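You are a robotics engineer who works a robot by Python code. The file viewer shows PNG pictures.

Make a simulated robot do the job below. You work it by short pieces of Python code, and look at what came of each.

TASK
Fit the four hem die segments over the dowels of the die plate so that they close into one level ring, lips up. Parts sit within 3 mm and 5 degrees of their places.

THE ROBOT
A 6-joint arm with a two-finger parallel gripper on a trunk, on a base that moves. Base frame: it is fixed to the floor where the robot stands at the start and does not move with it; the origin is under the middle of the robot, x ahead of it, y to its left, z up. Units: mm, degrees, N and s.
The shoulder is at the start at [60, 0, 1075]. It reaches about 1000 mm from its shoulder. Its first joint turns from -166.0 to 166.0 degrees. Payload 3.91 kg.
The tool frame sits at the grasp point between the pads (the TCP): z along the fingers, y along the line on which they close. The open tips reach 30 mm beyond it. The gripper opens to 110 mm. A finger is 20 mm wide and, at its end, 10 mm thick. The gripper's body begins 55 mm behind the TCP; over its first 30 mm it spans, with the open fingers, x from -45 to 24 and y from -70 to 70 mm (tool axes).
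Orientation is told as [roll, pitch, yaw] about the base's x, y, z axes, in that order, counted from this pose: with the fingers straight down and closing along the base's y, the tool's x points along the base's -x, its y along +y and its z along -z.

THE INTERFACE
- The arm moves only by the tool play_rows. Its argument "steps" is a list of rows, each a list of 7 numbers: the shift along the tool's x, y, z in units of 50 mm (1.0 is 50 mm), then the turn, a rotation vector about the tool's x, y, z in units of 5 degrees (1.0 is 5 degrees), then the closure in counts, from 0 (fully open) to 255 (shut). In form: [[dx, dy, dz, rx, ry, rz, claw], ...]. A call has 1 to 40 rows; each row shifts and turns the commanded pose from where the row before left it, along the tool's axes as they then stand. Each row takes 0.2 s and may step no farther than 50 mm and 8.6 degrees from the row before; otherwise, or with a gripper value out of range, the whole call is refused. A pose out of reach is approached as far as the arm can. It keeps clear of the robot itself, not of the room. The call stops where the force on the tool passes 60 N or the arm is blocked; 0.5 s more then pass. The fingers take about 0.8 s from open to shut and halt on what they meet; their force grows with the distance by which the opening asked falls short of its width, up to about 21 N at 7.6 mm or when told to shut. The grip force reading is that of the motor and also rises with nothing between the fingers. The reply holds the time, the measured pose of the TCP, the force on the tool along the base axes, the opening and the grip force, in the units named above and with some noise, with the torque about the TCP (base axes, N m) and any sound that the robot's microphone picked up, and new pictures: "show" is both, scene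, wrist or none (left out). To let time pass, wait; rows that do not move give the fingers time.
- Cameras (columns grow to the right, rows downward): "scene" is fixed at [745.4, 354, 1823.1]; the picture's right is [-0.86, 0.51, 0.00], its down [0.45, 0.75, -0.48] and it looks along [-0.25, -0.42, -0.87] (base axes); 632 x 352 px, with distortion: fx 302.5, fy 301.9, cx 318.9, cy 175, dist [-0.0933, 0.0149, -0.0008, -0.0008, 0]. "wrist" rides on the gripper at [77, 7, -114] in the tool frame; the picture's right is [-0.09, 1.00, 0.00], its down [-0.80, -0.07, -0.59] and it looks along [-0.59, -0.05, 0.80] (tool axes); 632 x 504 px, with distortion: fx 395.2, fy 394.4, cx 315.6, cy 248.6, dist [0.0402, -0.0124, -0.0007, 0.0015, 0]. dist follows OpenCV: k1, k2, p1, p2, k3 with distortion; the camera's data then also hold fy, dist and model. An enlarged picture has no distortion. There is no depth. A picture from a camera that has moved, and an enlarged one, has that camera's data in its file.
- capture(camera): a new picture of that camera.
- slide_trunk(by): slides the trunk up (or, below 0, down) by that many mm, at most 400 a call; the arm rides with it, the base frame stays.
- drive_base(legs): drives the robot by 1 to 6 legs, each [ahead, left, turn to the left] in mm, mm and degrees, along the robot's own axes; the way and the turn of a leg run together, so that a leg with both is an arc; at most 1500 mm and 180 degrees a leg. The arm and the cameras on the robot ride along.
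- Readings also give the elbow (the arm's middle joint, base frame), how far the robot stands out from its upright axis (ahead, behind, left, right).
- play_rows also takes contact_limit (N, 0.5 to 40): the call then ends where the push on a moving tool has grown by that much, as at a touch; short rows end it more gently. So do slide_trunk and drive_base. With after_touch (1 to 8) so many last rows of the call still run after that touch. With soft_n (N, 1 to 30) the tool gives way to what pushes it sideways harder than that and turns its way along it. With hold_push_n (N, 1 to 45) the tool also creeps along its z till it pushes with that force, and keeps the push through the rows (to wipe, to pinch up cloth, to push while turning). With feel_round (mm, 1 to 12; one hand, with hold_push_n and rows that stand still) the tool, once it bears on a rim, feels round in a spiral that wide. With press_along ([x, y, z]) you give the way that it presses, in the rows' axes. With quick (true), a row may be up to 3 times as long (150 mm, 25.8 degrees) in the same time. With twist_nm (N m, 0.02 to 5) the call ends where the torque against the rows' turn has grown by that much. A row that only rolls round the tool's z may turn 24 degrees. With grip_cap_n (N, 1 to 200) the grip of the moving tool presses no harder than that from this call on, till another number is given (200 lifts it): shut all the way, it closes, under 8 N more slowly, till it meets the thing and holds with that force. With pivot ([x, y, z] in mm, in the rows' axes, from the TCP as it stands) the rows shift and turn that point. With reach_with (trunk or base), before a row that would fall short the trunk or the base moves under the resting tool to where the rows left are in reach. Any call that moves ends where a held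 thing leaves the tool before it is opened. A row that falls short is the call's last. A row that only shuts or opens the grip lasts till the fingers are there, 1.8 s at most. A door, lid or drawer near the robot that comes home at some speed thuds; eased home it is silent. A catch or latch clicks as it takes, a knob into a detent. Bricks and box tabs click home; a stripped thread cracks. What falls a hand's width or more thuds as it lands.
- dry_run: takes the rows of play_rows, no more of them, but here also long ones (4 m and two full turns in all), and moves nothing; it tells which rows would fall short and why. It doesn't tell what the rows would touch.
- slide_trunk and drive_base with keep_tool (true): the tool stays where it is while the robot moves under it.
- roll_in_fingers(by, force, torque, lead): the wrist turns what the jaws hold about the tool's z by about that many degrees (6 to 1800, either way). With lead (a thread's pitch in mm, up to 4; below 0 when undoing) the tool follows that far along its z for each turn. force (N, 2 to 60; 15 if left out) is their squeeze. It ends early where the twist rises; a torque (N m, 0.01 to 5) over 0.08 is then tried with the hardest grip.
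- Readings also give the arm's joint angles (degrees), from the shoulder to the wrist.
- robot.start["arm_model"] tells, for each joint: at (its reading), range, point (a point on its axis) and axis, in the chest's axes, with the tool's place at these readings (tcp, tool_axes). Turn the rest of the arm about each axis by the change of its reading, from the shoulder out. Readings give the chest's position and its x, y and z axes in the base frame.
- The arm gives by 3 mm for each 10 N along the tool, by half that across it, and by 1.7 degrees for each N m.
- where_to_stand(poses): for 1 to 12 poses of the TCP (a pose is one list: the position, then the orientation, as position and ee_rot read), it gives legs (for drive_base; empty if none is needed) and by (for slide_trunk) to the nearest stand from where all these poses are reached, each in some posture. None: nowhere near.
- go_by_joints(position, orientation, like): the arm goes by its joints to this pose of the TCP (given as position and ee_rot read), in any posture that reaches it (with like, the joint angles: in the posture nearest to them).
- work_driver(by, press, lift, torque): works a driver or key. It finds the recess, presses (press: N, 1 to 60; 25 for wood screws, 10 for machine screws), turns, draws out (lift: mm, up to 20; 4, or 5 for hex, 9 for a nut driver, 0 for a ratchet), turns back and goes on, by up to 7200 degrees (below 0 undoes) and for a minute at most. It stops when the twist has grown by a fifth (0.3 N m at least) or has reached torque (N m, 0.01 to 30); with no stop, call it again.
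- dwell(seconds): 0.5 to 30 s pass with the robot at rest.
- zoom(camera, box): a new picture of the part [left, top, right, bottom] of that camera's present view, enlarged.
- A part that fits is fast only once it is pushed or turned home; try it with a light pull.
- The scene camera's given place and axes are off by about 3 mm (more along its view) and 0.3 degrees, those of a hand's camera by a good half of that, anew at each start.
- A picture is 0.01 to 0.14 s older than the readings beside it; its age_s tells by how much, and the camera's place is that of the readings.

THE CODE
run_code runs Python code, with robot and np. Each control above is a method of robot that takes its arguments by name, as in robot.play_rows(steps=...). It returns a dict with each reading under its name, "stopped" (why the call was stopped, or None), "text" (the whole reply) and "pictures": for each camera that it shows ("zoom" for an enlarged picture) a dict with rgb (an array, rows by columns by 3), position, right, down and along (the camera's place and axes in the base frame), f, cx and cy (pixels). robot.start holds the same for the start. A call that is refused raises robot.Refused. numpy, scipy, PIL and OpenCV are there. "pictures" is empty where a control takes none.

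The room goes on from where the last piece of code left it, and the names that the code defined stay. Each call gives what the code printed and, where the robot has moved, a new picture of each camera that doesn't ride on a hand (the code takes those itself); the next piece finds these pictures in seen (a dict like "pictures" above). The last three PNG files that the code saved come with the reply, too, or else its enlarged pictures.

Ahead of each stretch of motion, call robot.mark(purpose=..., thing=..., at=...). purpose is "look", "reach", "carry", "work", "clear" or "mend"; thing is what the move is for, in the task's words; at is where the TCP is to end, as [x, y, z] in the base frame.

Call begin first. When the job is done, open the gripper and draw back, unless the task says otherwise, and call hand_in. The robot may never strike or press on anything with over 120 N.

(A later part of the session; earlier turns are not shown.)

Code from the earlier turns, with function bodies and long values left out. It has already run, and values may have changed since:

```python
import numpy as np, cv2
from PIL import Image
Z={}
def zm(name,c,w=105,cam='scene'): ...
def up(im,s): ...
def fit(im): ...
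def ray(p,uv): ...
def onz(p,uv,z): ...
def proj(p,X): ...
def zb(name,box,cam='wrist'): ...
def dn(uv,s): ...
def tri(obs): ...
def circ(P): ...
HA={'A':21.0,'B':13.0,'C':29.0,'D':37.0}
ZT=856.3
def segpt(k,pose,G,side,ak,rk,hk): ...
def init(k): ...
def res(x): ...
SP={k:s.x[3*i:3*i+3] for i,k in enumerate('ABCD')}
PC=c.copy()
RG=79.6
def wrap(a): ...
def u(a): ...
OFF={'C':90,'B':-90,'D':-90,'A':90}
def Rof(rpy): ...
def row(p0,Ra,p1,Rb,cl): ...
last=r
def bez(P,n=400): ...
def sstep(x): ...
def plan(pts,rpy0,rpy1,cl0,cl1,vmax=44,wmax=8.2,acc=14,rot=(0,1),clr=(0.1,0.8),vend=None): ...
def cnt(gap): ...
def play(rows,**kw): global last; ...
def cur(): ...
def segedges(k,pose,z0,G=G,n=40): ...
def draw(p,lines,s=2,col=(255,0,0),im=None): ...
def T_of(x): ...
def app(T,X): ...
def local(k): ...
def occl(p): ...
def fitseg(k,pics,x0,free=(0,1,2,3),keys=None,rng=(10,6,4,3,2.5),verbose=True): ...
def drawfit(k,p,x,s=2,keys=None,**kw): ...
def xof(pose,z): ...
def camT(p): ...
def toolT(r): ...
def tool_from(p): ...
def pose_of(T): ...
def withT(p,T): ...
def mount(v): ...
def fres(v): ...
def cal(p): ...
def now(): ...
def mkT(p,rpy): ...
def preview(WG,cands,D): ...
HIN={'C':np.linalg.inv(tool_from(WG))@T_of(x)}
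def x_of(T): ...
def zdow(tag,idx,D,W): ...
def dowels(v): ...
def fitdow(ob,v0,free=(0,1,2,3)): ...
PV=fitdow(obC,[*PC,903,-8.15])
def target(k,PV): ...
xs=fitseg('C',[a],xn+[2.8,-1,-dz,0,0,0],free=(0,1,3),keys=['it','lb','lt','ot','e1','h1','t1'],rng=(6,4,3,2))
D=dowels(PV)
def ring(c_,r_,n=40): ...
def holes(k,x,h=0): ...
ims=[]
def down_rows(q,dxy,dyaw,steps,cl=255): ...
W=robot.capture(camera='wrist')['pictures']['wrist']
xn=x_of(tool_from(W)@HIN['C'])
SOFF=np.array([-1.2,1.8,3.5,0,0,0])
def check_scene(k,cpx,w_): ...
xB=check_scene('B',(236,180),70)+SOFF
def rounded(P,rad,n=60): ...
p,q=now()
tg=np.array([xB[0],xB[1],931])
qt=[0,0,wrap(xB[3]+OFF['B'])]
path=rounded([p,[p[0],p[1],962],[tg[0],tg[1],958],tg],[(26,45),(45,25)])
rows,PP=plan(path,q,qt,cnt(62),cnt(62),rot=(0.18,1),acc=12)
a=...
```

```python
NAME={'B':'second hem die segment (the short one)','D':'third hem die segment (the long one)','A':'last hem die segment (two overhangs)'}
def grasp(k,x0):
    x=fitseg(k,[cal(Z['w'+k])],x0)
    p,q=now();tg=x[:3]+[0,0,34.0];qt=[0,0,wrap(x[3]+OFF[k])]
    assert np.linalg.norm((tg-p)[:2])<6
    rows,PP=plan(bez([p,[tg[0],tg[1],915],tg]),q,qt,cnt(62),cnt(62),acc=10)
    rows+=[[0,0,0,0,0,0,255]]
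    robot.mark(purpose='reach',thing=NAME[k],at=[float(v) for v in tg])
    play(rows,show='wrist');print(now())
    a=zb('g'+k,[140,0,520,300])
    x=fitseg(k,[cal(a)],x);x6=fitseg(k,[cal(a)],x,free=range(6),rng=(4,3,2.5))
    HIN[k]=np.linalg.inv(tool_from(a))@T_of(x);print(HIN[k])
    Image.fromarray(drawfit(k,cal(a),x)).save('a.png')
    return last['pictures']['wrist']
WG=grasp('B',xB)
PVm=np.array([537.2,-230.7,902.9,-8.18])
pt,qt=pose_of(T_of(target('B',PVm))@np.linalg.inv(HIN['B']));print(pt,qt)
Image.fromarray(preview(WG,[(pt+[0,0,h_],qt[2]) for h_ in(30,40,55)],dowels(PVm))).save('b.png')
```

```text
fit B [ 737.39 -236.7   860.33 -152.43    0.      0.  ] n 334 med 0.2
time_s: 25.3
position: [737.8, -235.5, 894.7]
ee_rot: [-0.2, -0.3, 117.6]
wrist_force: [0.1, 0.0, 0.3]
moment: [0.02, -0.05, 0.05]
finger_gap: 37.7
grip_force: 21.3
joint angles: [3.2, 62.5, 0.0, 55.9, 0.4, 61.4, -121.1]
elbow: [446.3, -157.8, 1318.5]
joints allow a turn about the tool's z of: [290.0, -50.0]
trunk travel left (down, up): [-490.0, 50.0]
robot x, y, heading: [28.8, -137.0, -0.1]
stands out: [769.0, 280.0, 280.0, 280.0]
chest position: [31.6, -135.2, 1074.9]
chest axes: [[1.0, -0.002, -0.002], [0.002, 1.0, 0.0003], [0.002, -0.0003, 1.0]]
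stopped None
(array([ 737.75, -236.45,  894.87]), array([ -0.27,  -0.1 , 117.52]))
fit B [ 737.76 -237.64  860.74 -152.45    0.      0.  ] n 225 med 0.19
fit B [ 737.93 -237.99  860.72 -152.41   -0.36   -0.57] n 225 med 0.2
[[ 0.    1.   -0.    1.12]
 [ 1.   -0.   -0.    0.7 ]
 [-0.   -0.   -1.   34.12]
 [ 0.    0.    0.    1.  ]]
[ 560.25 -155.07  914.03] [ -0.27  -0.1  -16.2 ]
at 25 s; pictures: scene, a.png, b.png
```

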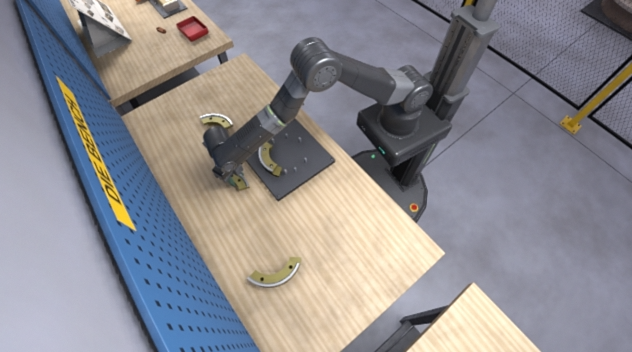

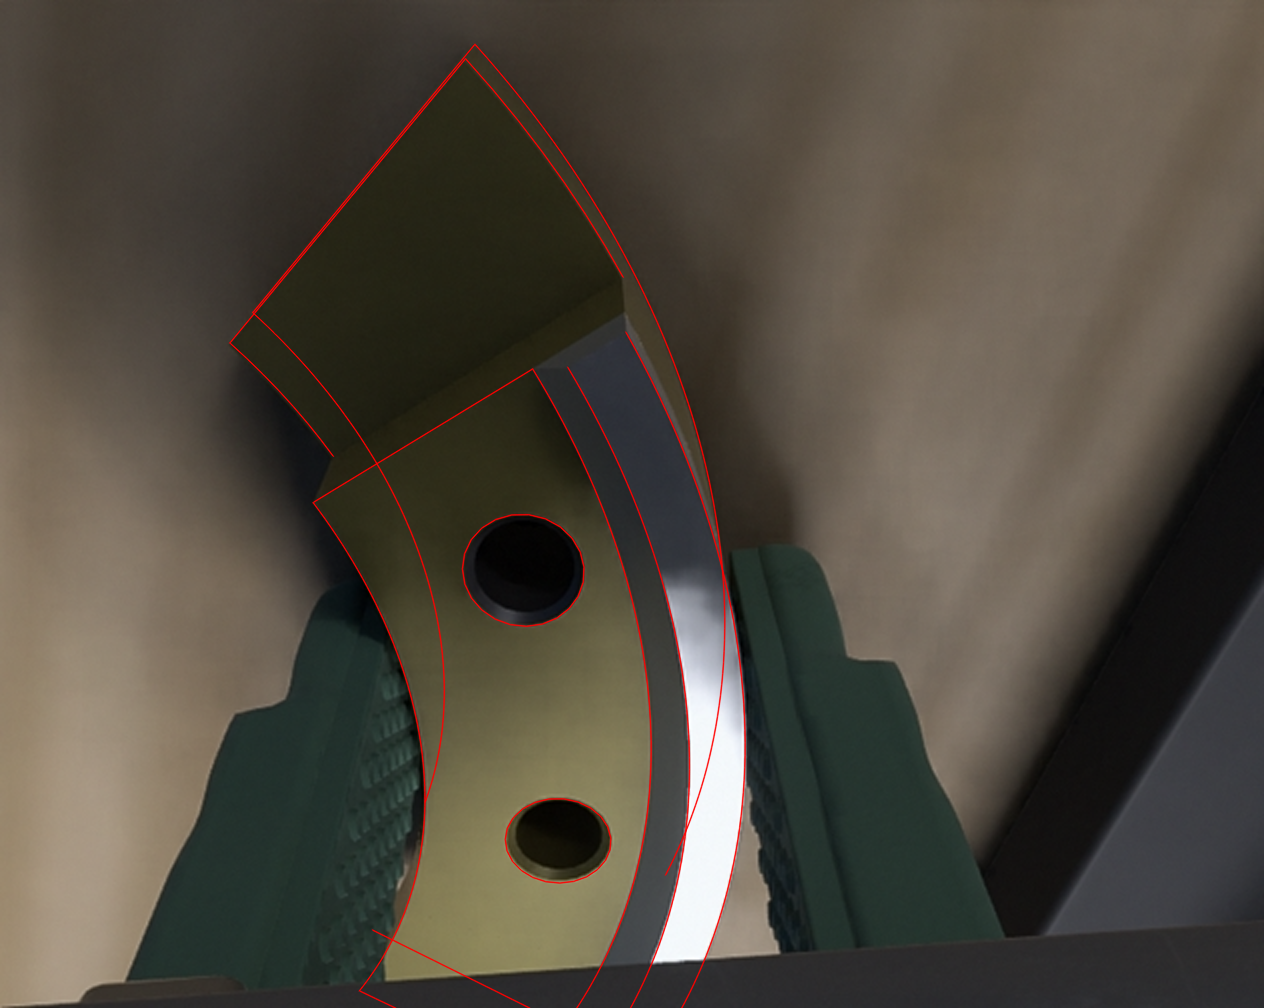

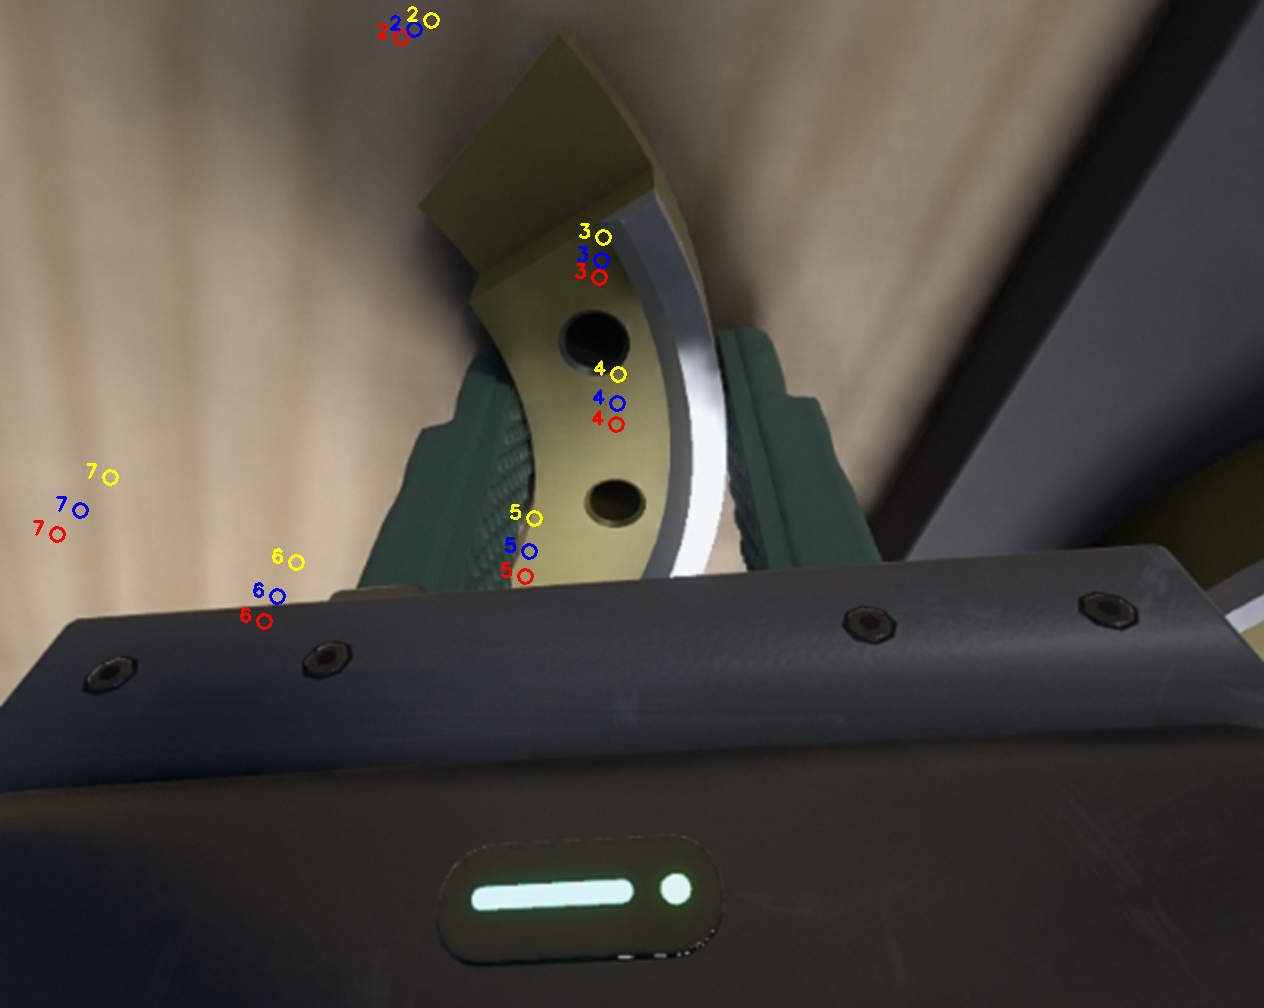

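```python
p,q=now();tg=pt+[0,0,43]
path=rounded([p,[p[0],p[1],975],[tg[0],tg[1],972],tg],[(50,60),(50,14)])
rows,PP=plan(path,q,qt,255,255,rot=(0.1,1),acc=11);print(PP[:,[0,1,2,5]]);print(robot.dry_run(steps=rows)['text'])
robot.mark(purpose='carry',thing=NAME['B']+' onto its dowels',at=[float(v) for v in pt])
play(rows,show='wrist');print(now())
def inspect(k,idx):
    W=robot.capture(camera='wrist')['pictures']['wrist']
    a=zb('h'+k,[140,0,520,300])
    x0=x_of(tool_from(W)@HIN[k]);print('expected',x0)
    x=fitseg(k,[cal(a)],x0,rng=(6,4,3,2.5));fitseg(k,[cal(a)],x,free=range(6),rng=(4,3,2.5))
    im=drawfit(k,cal(W),x,keys=['it','ot','h0','h1','e0','e1'])
    for qq in proj(cal(W),dowels(PVm)):
        if np.abs(qq).max()<3000: cv2.circle(im,tuple(int(round(v)) for v in (qq+0.5)*2-0.5),4,(255,0,0),1)
    Image.fromarray(im).save('a.png')
    Image.fromarray(zdow('d'+k,idx,dowels(PVm),W)).save('b.png')
    return W,x
W,x=inspect('B',[2,7,6])
```

```text
[[ 737.75 -236.45  894.87  117.52]
 [ 737.75 -236.45  901.31  117.52]
 [ 737.75 -236.45  918.47  117.52]
 [ 737.44 -236.31  932.2   112.77]
 [ 734.29 -234.87  946.96  105.56]
 [ 726.63 -231.36  959.76   97.45]
 [ 716.   -226.48  967.84   89.33]
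 [ 704.34 -221.13  972.07   81.22]
 [ 692.62 -215.76  973.83   73.1 ]
 [ 681.09 -210.48  974.04   64.99]
 [ 669.75 -205.27  973.85   56.87]
 [ 658.48 -200.11  973.66   48.76]
 [ 647.19 -194.93  973.47   40.64]
 [ 635.77 -189.7   973.28   32.53]
 [ 624.11 -184.35  973.08   24.41]
 [ 612.08 -178.84  972.88   16.3 ]
 [ 599.49 -173.06  972.59    8.18]
 [ 586.1  -166.92  971.59    0.07]
 [ 573.55 -161.17  969.28   -7.01]
 [ 564.32 -156.94  965.19  -12.08]
 [ 560.41 -155.15  959.63  -15.15]
 [ 560.25 -155.07  957.03  -16.2 ]]
every row is in reach
time_s: 30.3
position: [558.7, -155.5, 956.4]
ee_rot: [-0.3, 0.1, -15.6]
wrist_force: [0.5, -0.8, -5.8]
moment: [0.02, -0.02, -0.02]
finger_gap: 37.7
grip_force: 20.9
joint angles: [-5.7, 38.9, 0.0, 93.2, -0.4, 48.0, 21.5]
elbow: [318.1, -114.7, 1441.8]
joints allow a turn about the tool's z of: [150.0, -190.0]
trunk travel left (down, up): [-490.0, 50.0]
robot x, y, heading: [28.8, -137.0, -0.1]
stands out: [578.0, 280.0, 280.0, 280.0]
chest position: [31.3, -134.8, 1074.9]
chest axes: [[1.0, -0.0019, -0.0016], [0.0019, 1.0, 0.0], [0.0016, 0.0, 1.0]]
stopped None
(array([ 559.13, -155.54,  956.97]), array([ -0.44,   0.21, -15.77]))
expected [ 558.05 -154.78  922.84   74.25    0.35   -0.08]
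fit B [ 558.08 -154.81  922.93   74.19    0.35   -0.08] n 202 med 0.19
fit B [ 557.87 -154.94  922.58   74.32    0.87   -0.4 ] n 201 med 0.14
2 [[317.34 114.79]]
7 [[314.37 252.01]]
6 [[314.51 251.88]]
at 30 s; pictures: scene, a.png, b.png
```

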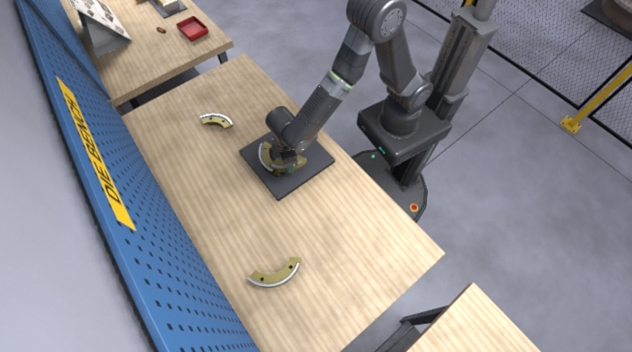

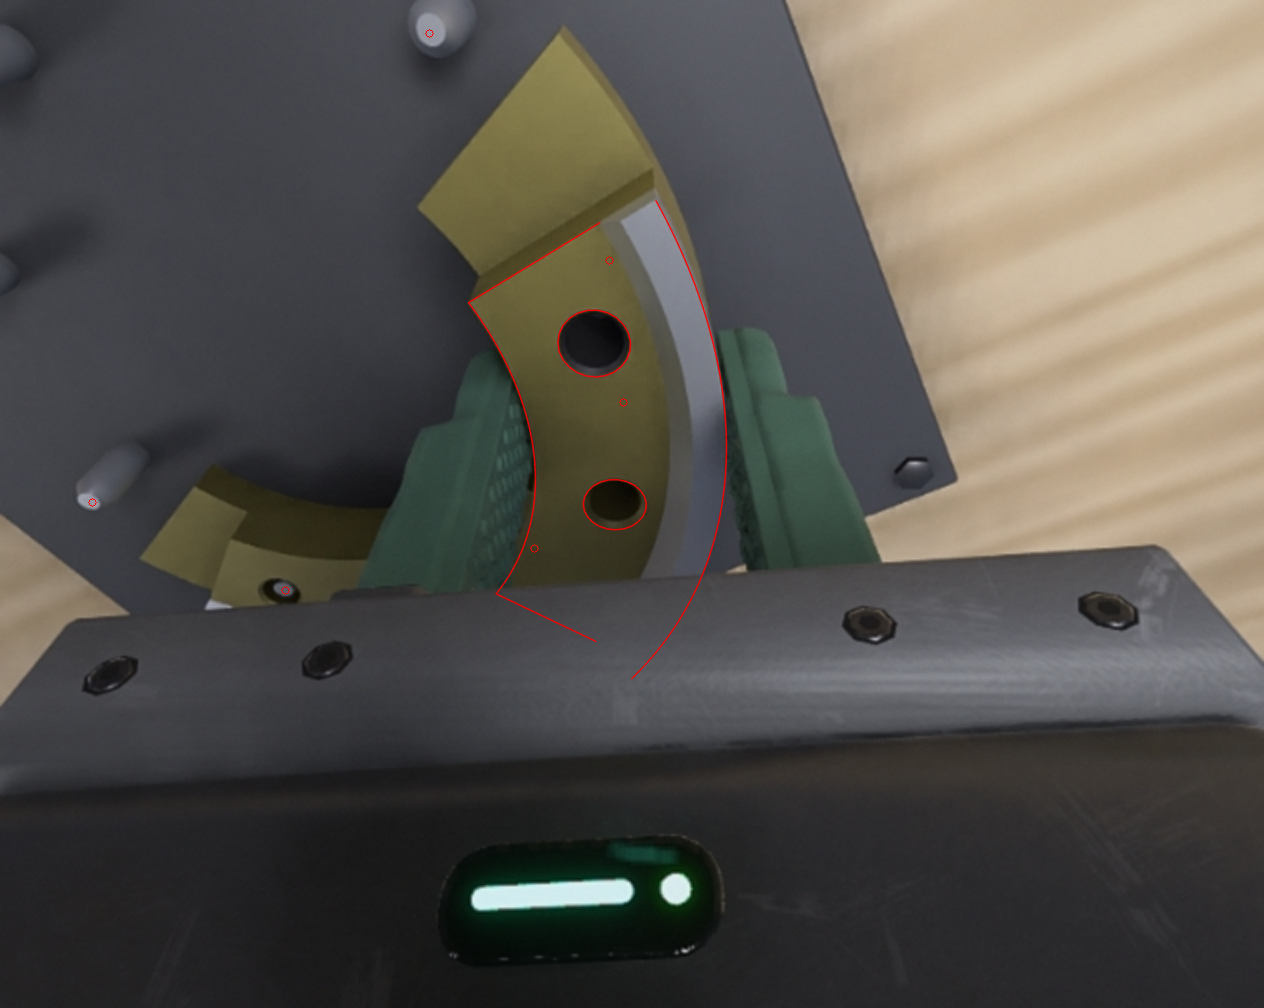

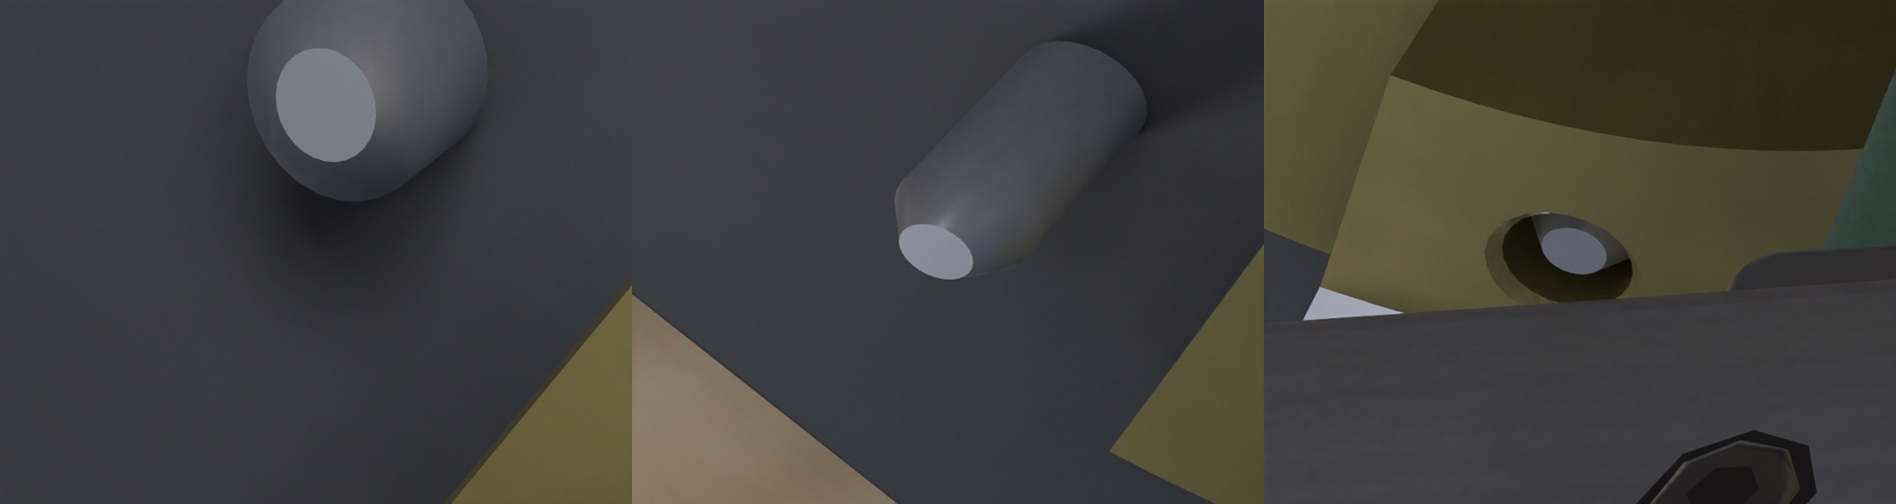

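```python
ob=[(Z['dB2'],2,(325.7,105)),(Z['dB7'],7,(935.7-632,251.5)),(Z['dB6'],6,(1574-1264,250.3))]
PV=fitdow(ob,PVm)
xt=target('B',PV);print(xt,xt-x)
def insert(k,W,x,xt,limit):
    H=np.linalg.inv(tool_from(W))@T_of(x);HIN[k]=H
    p,q=pose_of(tool_from(W));pt,qt=pose_of(T_of(xt)@np.linalg.inv(H));print(p,q,'->',pt,qt)
    assert np.linalg.norm((pt-p)[:2])<5 and abs(qt[2]-q[2])<2
    h=p[2]-pt[2];free=h-25;n=int(np.ceil(free/4.6))
    steps=[free/n]*n+[3,3,3,4,4,4,3,2,2,1.5,1]
    zs=np.r_[0,np.cumsum(steps)];f=np.clip(zs/(free*0.75),0,1)
    P=np.c_[p[0]+f*(pt[0]-p[0]),p[1]+f*(pt[1]-p[1]),p[2]-zs];Q=q+f[:,None]*(qt-q)
    rows=[row(P[i],Rof(Q[i]),P[i+1],Rof(Q[i+1]),255) for i in range(len(steps))]
    robot.mark(purpose='carry',thing=NAME[k]+' onto its dowels',at=[float(v) for v in pt])
    play(rows,contact_limit=limit,show='wrist');print(now());after(k)
def after(k):
    W=robot.capture(camera='wrist')['pictures']['wrist']
    a=zb('i'+k,[140,0,520,300])
    xn=x_of(tool_from(W)@HIN[k]);print(xn);fitseg(k,[cal(a)],xn,rng=(6,4,3,2.5))
    Image.fromarray(drawfit(k,cal(W),xn,keys=['it','ot','h0','h1'])).save('a.png')
    Image.fromarray(drawfit(k,zm('s'+k,(287,155),90),target(k,np.array([*PC,899.3,-8.17])),3,keys=['it','ot','h0','h1','ob'])).save('b.png')
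insert('B',W,x,xt,11)
```

```text
dowel fit [ 536.67 -230.01  903.93   -8.42] [-0.34 -0.17  1.36 -2.16 -0.94  2.64]
[ 559.17 -153.66  880.93   73.58    0.      0.  ] [  1.09   1.15 -42.    -0.61  -0.35   0.08]
[ 559.13 -155.54  956.97] [ -0.44   0.21 -15.77] -> [ 560.01 -154.44  914.97] [ -0.27  -0.1  -16.39]
time_s: 33.9
position: [560.0, -154.6, 915.4]
ee_rot: [-0.4, -0.2, -16.6]
wrist_force: [-3.4, -1.1, -4.3]
moment: [-0.06, -0.05, -0.01]
finger_gap: 37.3
grip_force: 20.9
joint angles: [-5.9, 43.5, 0.0, 94.3, -0.7, 41.9, 22.9]
elbow: [347.4, -109.3, 1420.5]
joints allow a turn about the tool's z of: [150.0, -190.0]
trunk travel left (down, up): [-490.0, 50.0]
robot x, y, heading: [28.8, -137.0, -0.1]
stands out: [579.0, 280.0, 280.0, 280.0]
chest position: [29.7, -134.5, 1073.9]
chest axes: [[1.0, -0.0019, -0.0011], [0.0019, 1.0, 0.0], [0.0011, 0.0, 1.0]]
stopped in row 15: the force on the tool changed by as much as was asked; the commanded pose now lies on the row's line, as far along as the tool got
stopped stopped in row 15: the force on the tool changed by as much as was asked; the commanded pose now lies on the row's line, as far along as the tool got
(array([ 560.56, -154.11,  915.45]), array([ -0.3 ,  -0.16, -16.68]))
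[ 559.76 -153.35  881.41   73.28   -0.04   -0.05]
fit B [ 559.83 -153.37  881.05   73.43   -0.04   -0.05] n 207 med 0.22
sB {'f': 2096.6, 'cx': 538.7, 'cy': 315.0} (351, 632, 3)
at 34 s; pictures: scene, a.png, b.png
```

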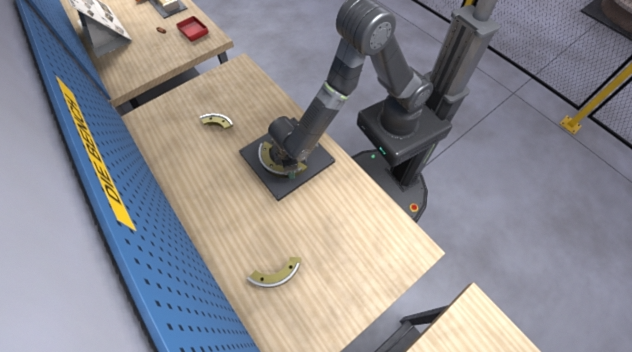

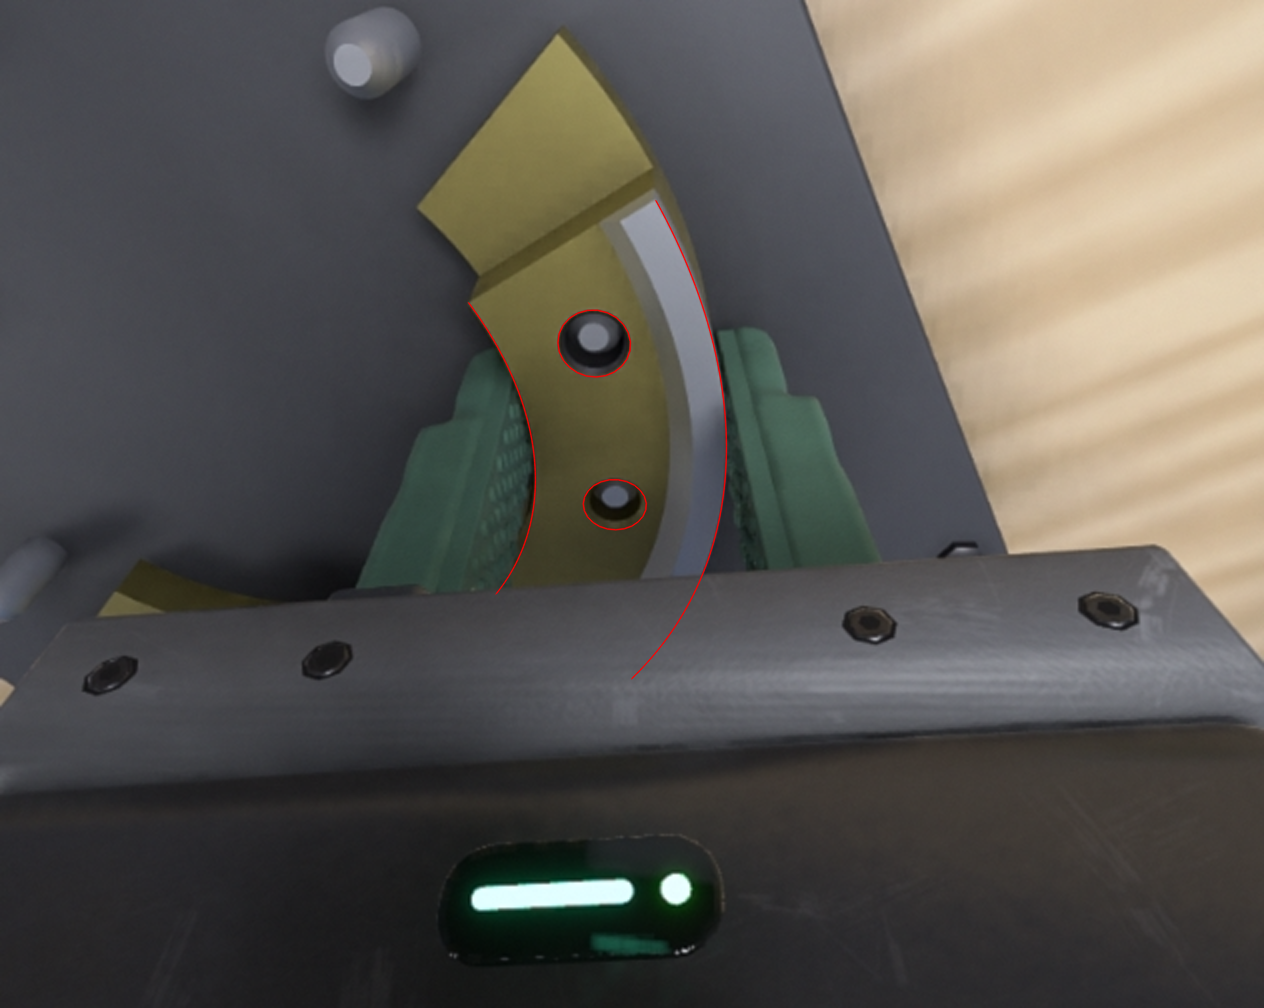

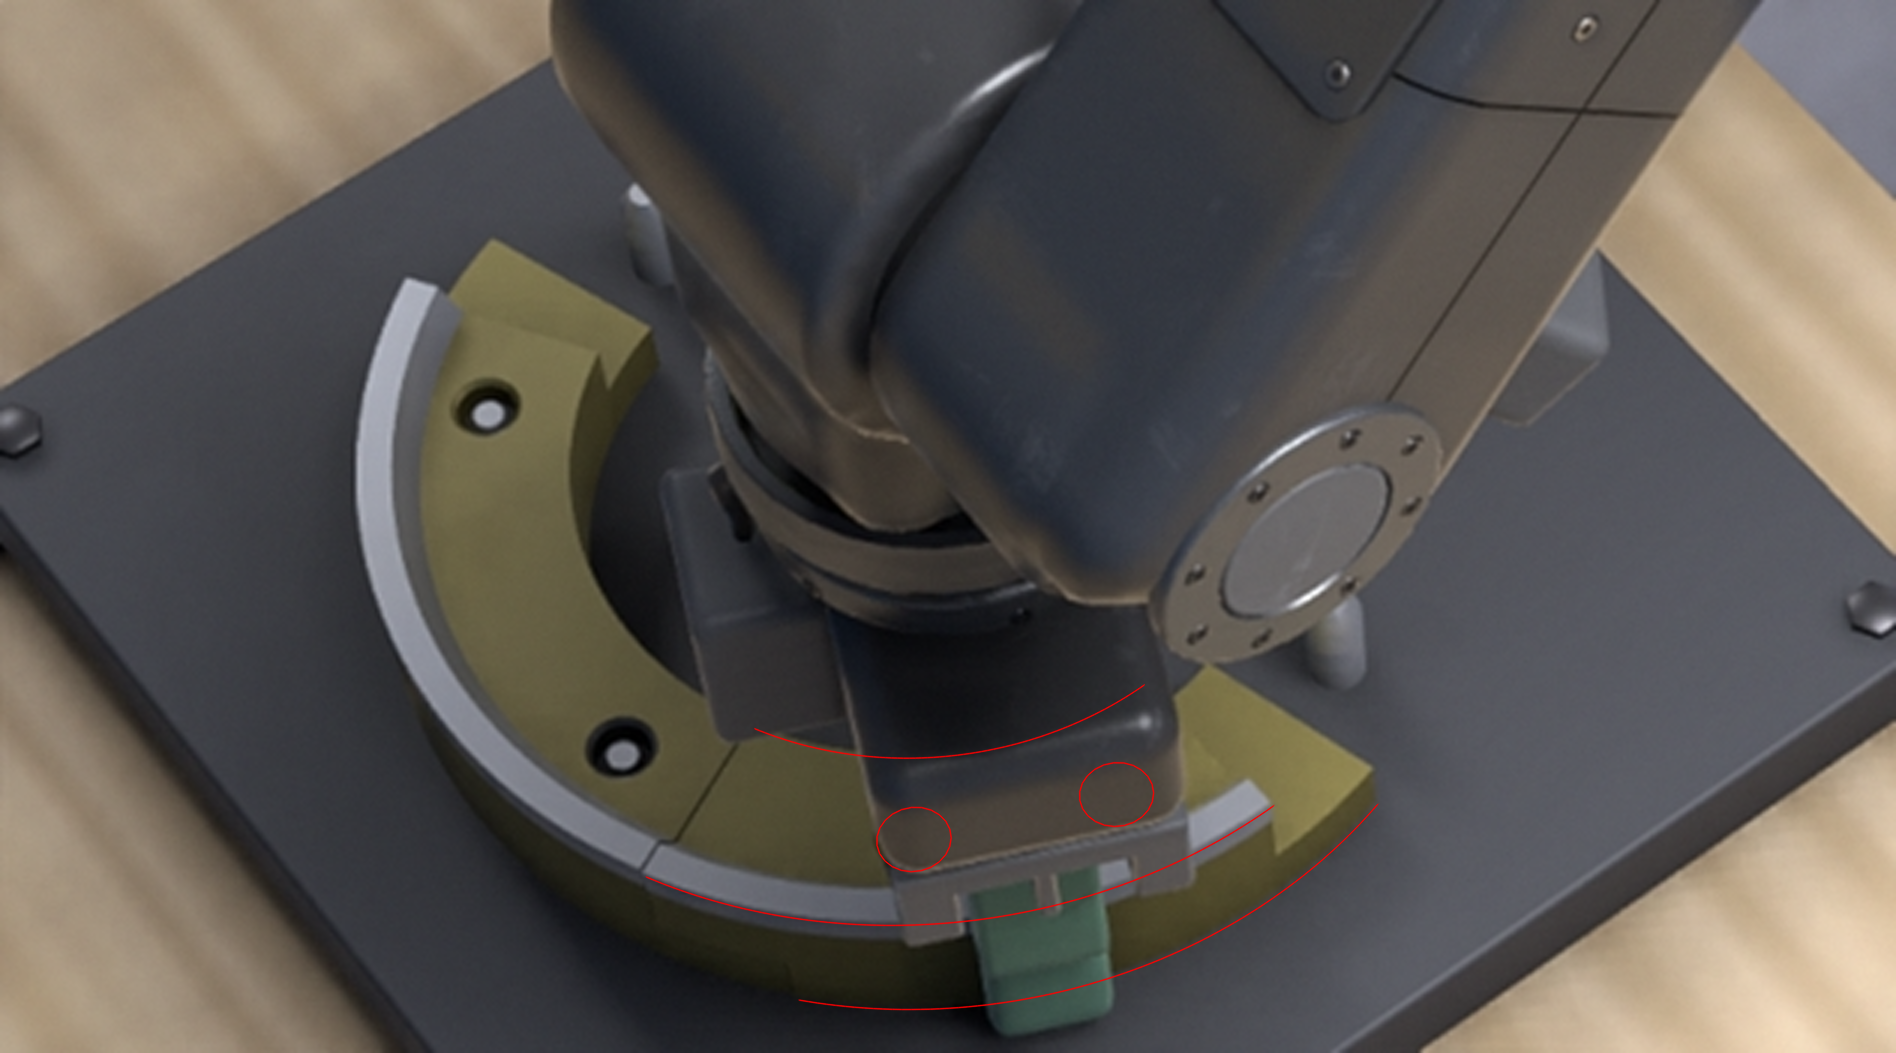

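```python
xD=check_scene('D',(275,273),80)+SOFF
p,q=now();tg=np.array([xD[0],xD[1],931]);qt=[0,0,wrap(xD[3]+OFF['D'])]
path=rounded([p,[p[0],p[1],972],[tg[0],tg[1],962],tg],[(36,70),(90,29)])
rows,PP=plan(path,q,qt,cnt(62),cnt(62),rot=(0.12,0.9),acc=12);print(PP[:,[0,1,2,5]])
print(robot.dry_run(steps=rows)['text'])
robot.mark(purpose='clear',thing=NAME['B'],at=[float(p[0]),float(p[1]),955.0])
play([[0,0,0,0,0,0,cnt(62)]])
if last['finger_gap']>55:
    robot.mark(purpose='reach',thing=NAME['D'],at=[float(tg[0]),float(tg[1]),894.5])
    play(rows,show='wrist');print(now(),tg,qt)
    a=zb('wD',[140,0,520,300])
    Image.fromarray(drawfit('D',cal(a),xD)).save('a.png')
    Image.fromarray(up(zm('chk',(287,155),90)['rgb'],2.5)).save('b.png')
```

```text
Dn {'f': 2262.4, 'cx': 651.1, 'cy': -571.2} (351, 632, 3)
fit D [767.44 150.66 856.3   82.62   0.     0.  ] n 327 med 0.2
was [767.35 150.8  856.3   82.66   0.     0.  ]
[[ 560.56 -154.11  915.45  -16.68]
 [ 560.56 -154.11  921.59  -16.68]
 [ 560.6  -154.05  938.28  -16.68]
 [ 568.27 -142.63  960.52  -16.68]
 [ 588.43 -112.59  969.78  -15.84]
 [ 611.43  -78.29  969.53  -14.72]
 [ 634.44  -44.    968.41  -13.46]
 [ 657.45   -9.7   967.29  -12.13]
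 [ 680.46   24.6   966.17  -10.8 ]
 [ 703.47   58.89  965.05   -9.52]
 [ 726.47   93.18  963.59   -8.38]
 [ 747.01  123.79  958.73   -7.51]
 [ 760.82  144.39  949.19   -7.38]
 [ 766.04  152.16  936.55   -7.38]
 [ 766.24  152.46  931.     -7.38]]
every row is in reach
time_s: 35.2
position: [559.8, -154.1, 915.1]
ee_rot: [-0.3, -0.3, -16.7]
wrist_force: [0.0, -0.6, -0.2]
mean force: [-0.32, -0.39, -1.48]
moment: [0.02, -0.03, 0.03]
finger_gap: 62.3
grip_force: 0.0
joint angles: [-5.9, 43.5, 0.0, 94.4, -0.7, 41.8, 23.0]
elbow: [349.6, -107.4, 1421.0]
joints allow a turn about the tool's z of: [150.0, -190.0]
trunk travel left (down, up): [-490.0, 50.0]
robot x, y, heading: [28.8, -137.0, -0.1]
stands out: [578.0, 280.0, 280.0, 280.0]
chest position: [29.9, -134.4, 1074.0]
chest axes: [[1.0, -0.0019, -0.0013], [0.0019, 1.0, -0.0001], [0.0013, 0.0001, 1.0]]
stopped None
time_s: 39.2
position: [767.1, 151.4, 934.1]
ee_rot: [0.0, -0.2, -7.2]
wrist_force: [1.0, -0.4, -0.4]
moment: [0.01, -0.02, -0.01]
finger_gap: 62.3
grip_force: 0.1
joint angles: [-28.0, 70.3, 0.0, 32.2, 0.1, 77.3, 35.0]
elbow: [430.8, 46.8, 1272.3]
joints allow a turn about the tool's z of: [130.0, -200.0]
trunk travel left (down, up): [-490.0, 50.0]
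robot x, y, heading: [28.8, -137.0, -0.1]
stands out: [784.0, 280.0, 394.0, 280.0]
chest position: [30.3, -134.0, 1075.8]
chest axes: [[1.0, -0.0019, -0.0019], [0.0019, 1.0, -0.0012], [0.002, 0.0012, 1.0]]
stopped None
(array([765.33, 151.45, 933.61]), array([ 0.22,  0.05, -7.13])) [766.24 152.46 931.  ] [0, 0, np.float64(-7.379672779948578)]
chk {'f': 2096.6, 'cx': 538.7, 'cy': 315.0} (351, 632, 3)
at 39 s; pictures: scene, a.png, b.png
```

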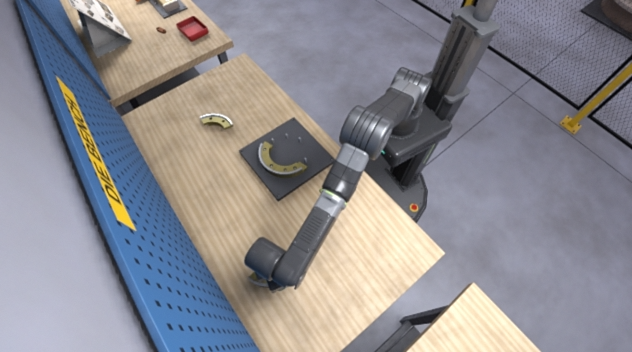

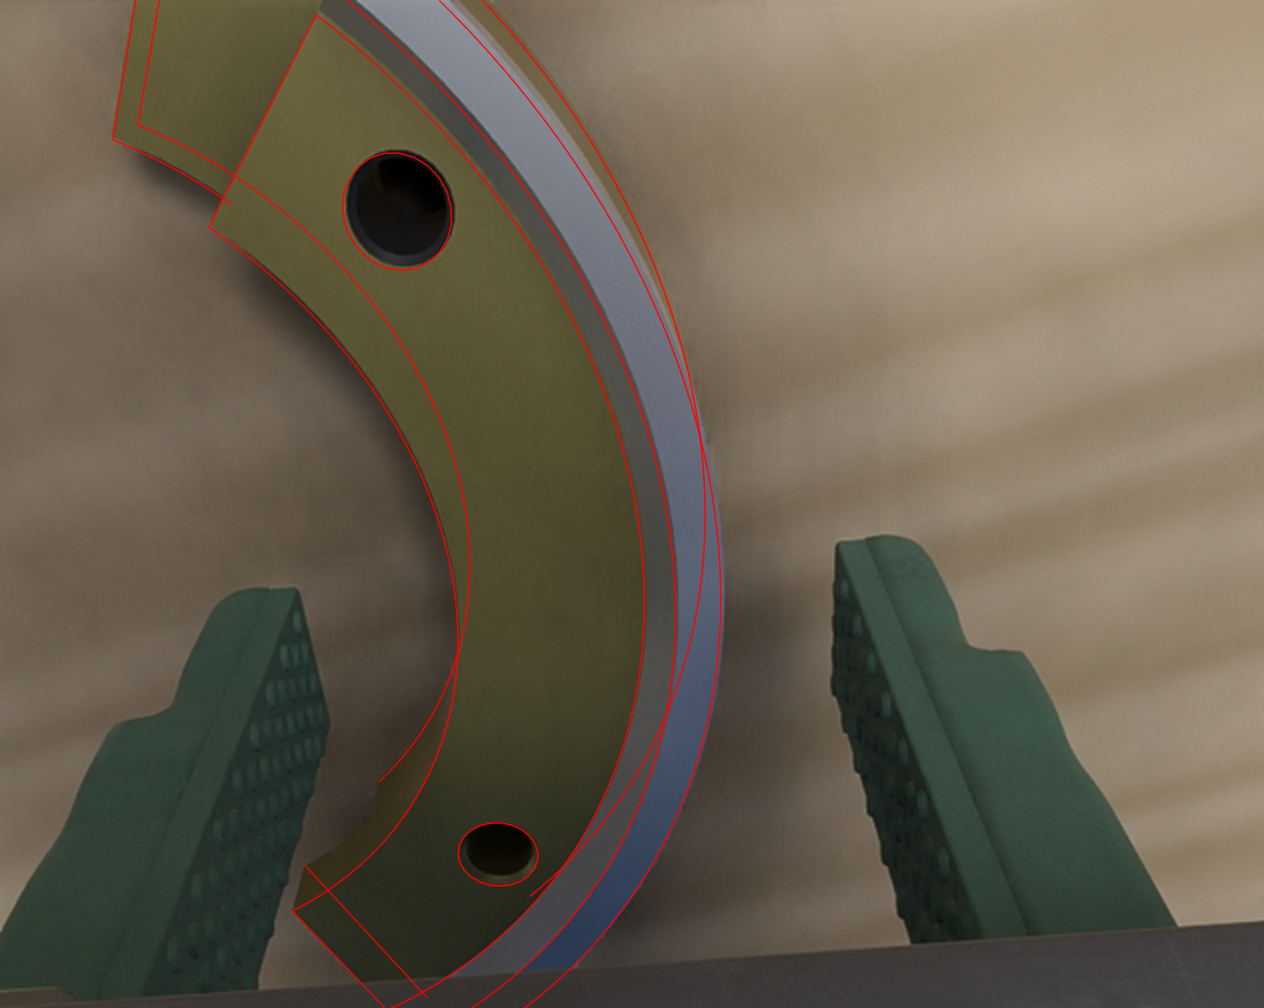

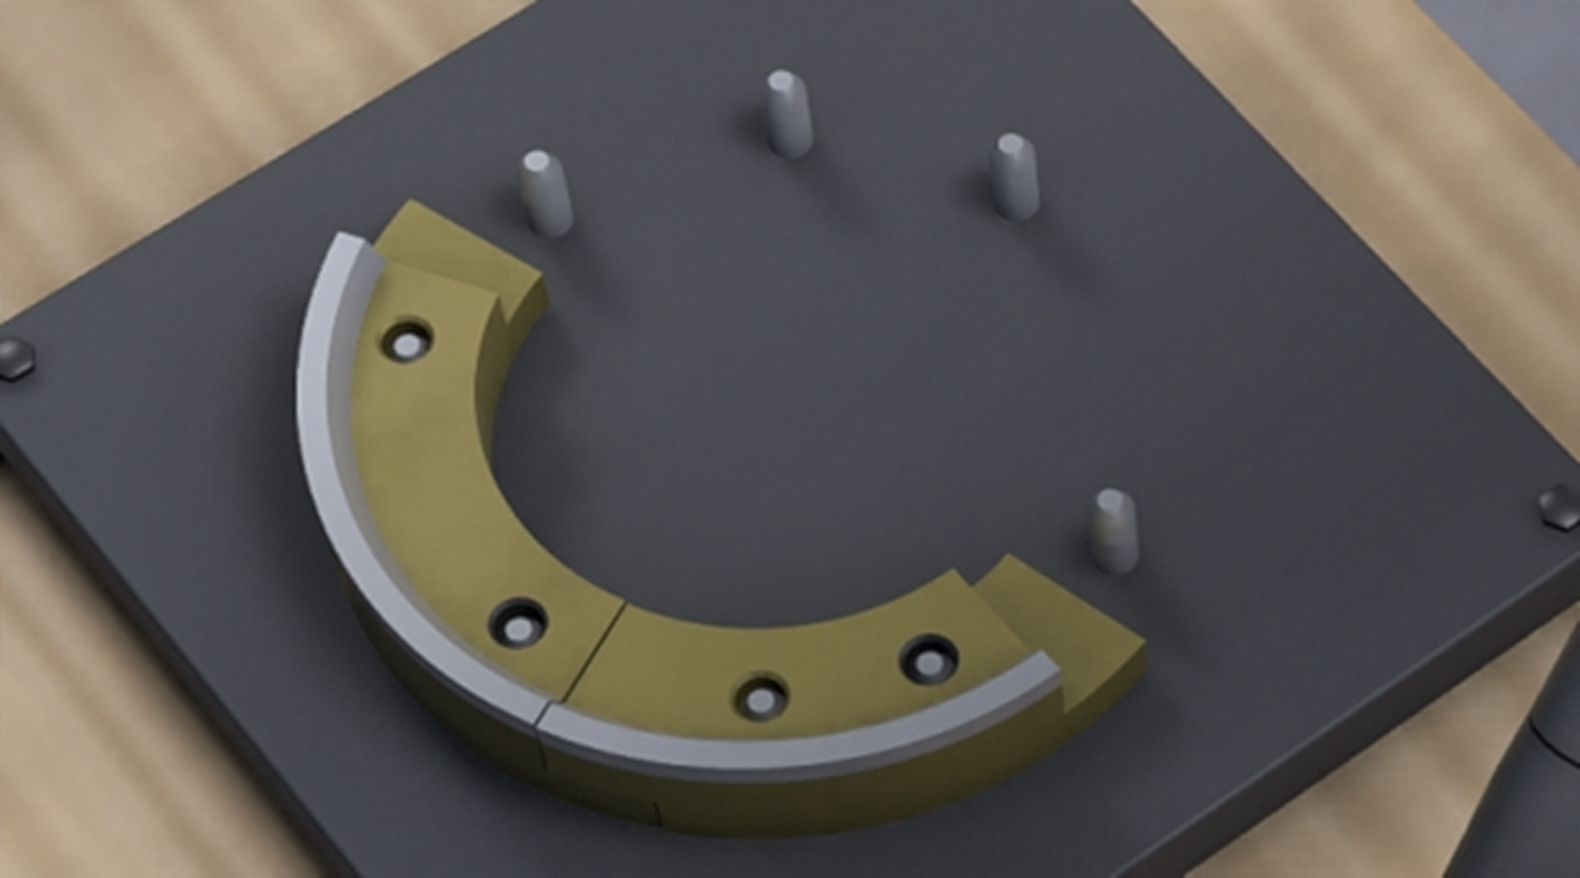

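```python
WG=grasp('D',xD)
PVm=np.array([537.0,-230.4,903.2,-8.22])
pt,qt=pose_of(T_of(target('D',PVm))@np.linalg.inv(HIN['D']));print(pt,qt)
Image.fromarray(preview(WG,[(pt+[0,0,h_],qt[2]) for h_ in(35,45,60)],dowels(PVm))).save('b.png')
```

```text
fit D [765.84 152.86 860.32  82.49   0.     0.  ] n 279 med 0.18
time_s: 41.5
position: [766.2, 153.5, 892.5]
ee_rot: [-0.2, -0.3, -7.5]
wrist_force: [-2.1, -0.3, -0.4]
moment: [-0.15, -0.05, 0.01]
finger_gap: 36.7
grip_force: 21.4
joint angles: [-28.3, 73.4, 0.0, 32.5, -0.4, 73.9, 35.9]
elbow: [441.5, 52.7, 1249.1]
joints allow a turn about the tool's z of: [130.0, -200.0]
trunk travel left (down, up): [-490.0, 50.0]
robot x, y, heading: [28.8, -137.0, -0.1]
stands out: [785.0, 280.0, 399.0, 280.0]
chest position: [30.3, -134.0, 1075.8]
chest axes: [[1.0, -0.0018, -0.0019], [0.0018, 1.0, -0.0012], [0.0019, 0.0012, 1.0]]
stopped None
(array([766.53, 152.23, 892.49]), array([-0.28, -0.19, -7.64]))
fit D [766.75 152.5  860.52  81.77   0.     0.  ] n 171 med 0.21
fit D [766.73 152.24 860.1   81.82   0.15  -0.56] n 172 med 0.14
[[-0.01  1.   -0.   -0.07]
 [ 1.    0.01 -0.    0.45]
 [-0.   -0.   -1.   31.97]
 [ 0.    0.    0.    1.  ]]
[ 460.8  -208.42  912.17] [-0.28 -0.19 74.36]
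at 42 s; pictures: scene, a.png, b.png
```

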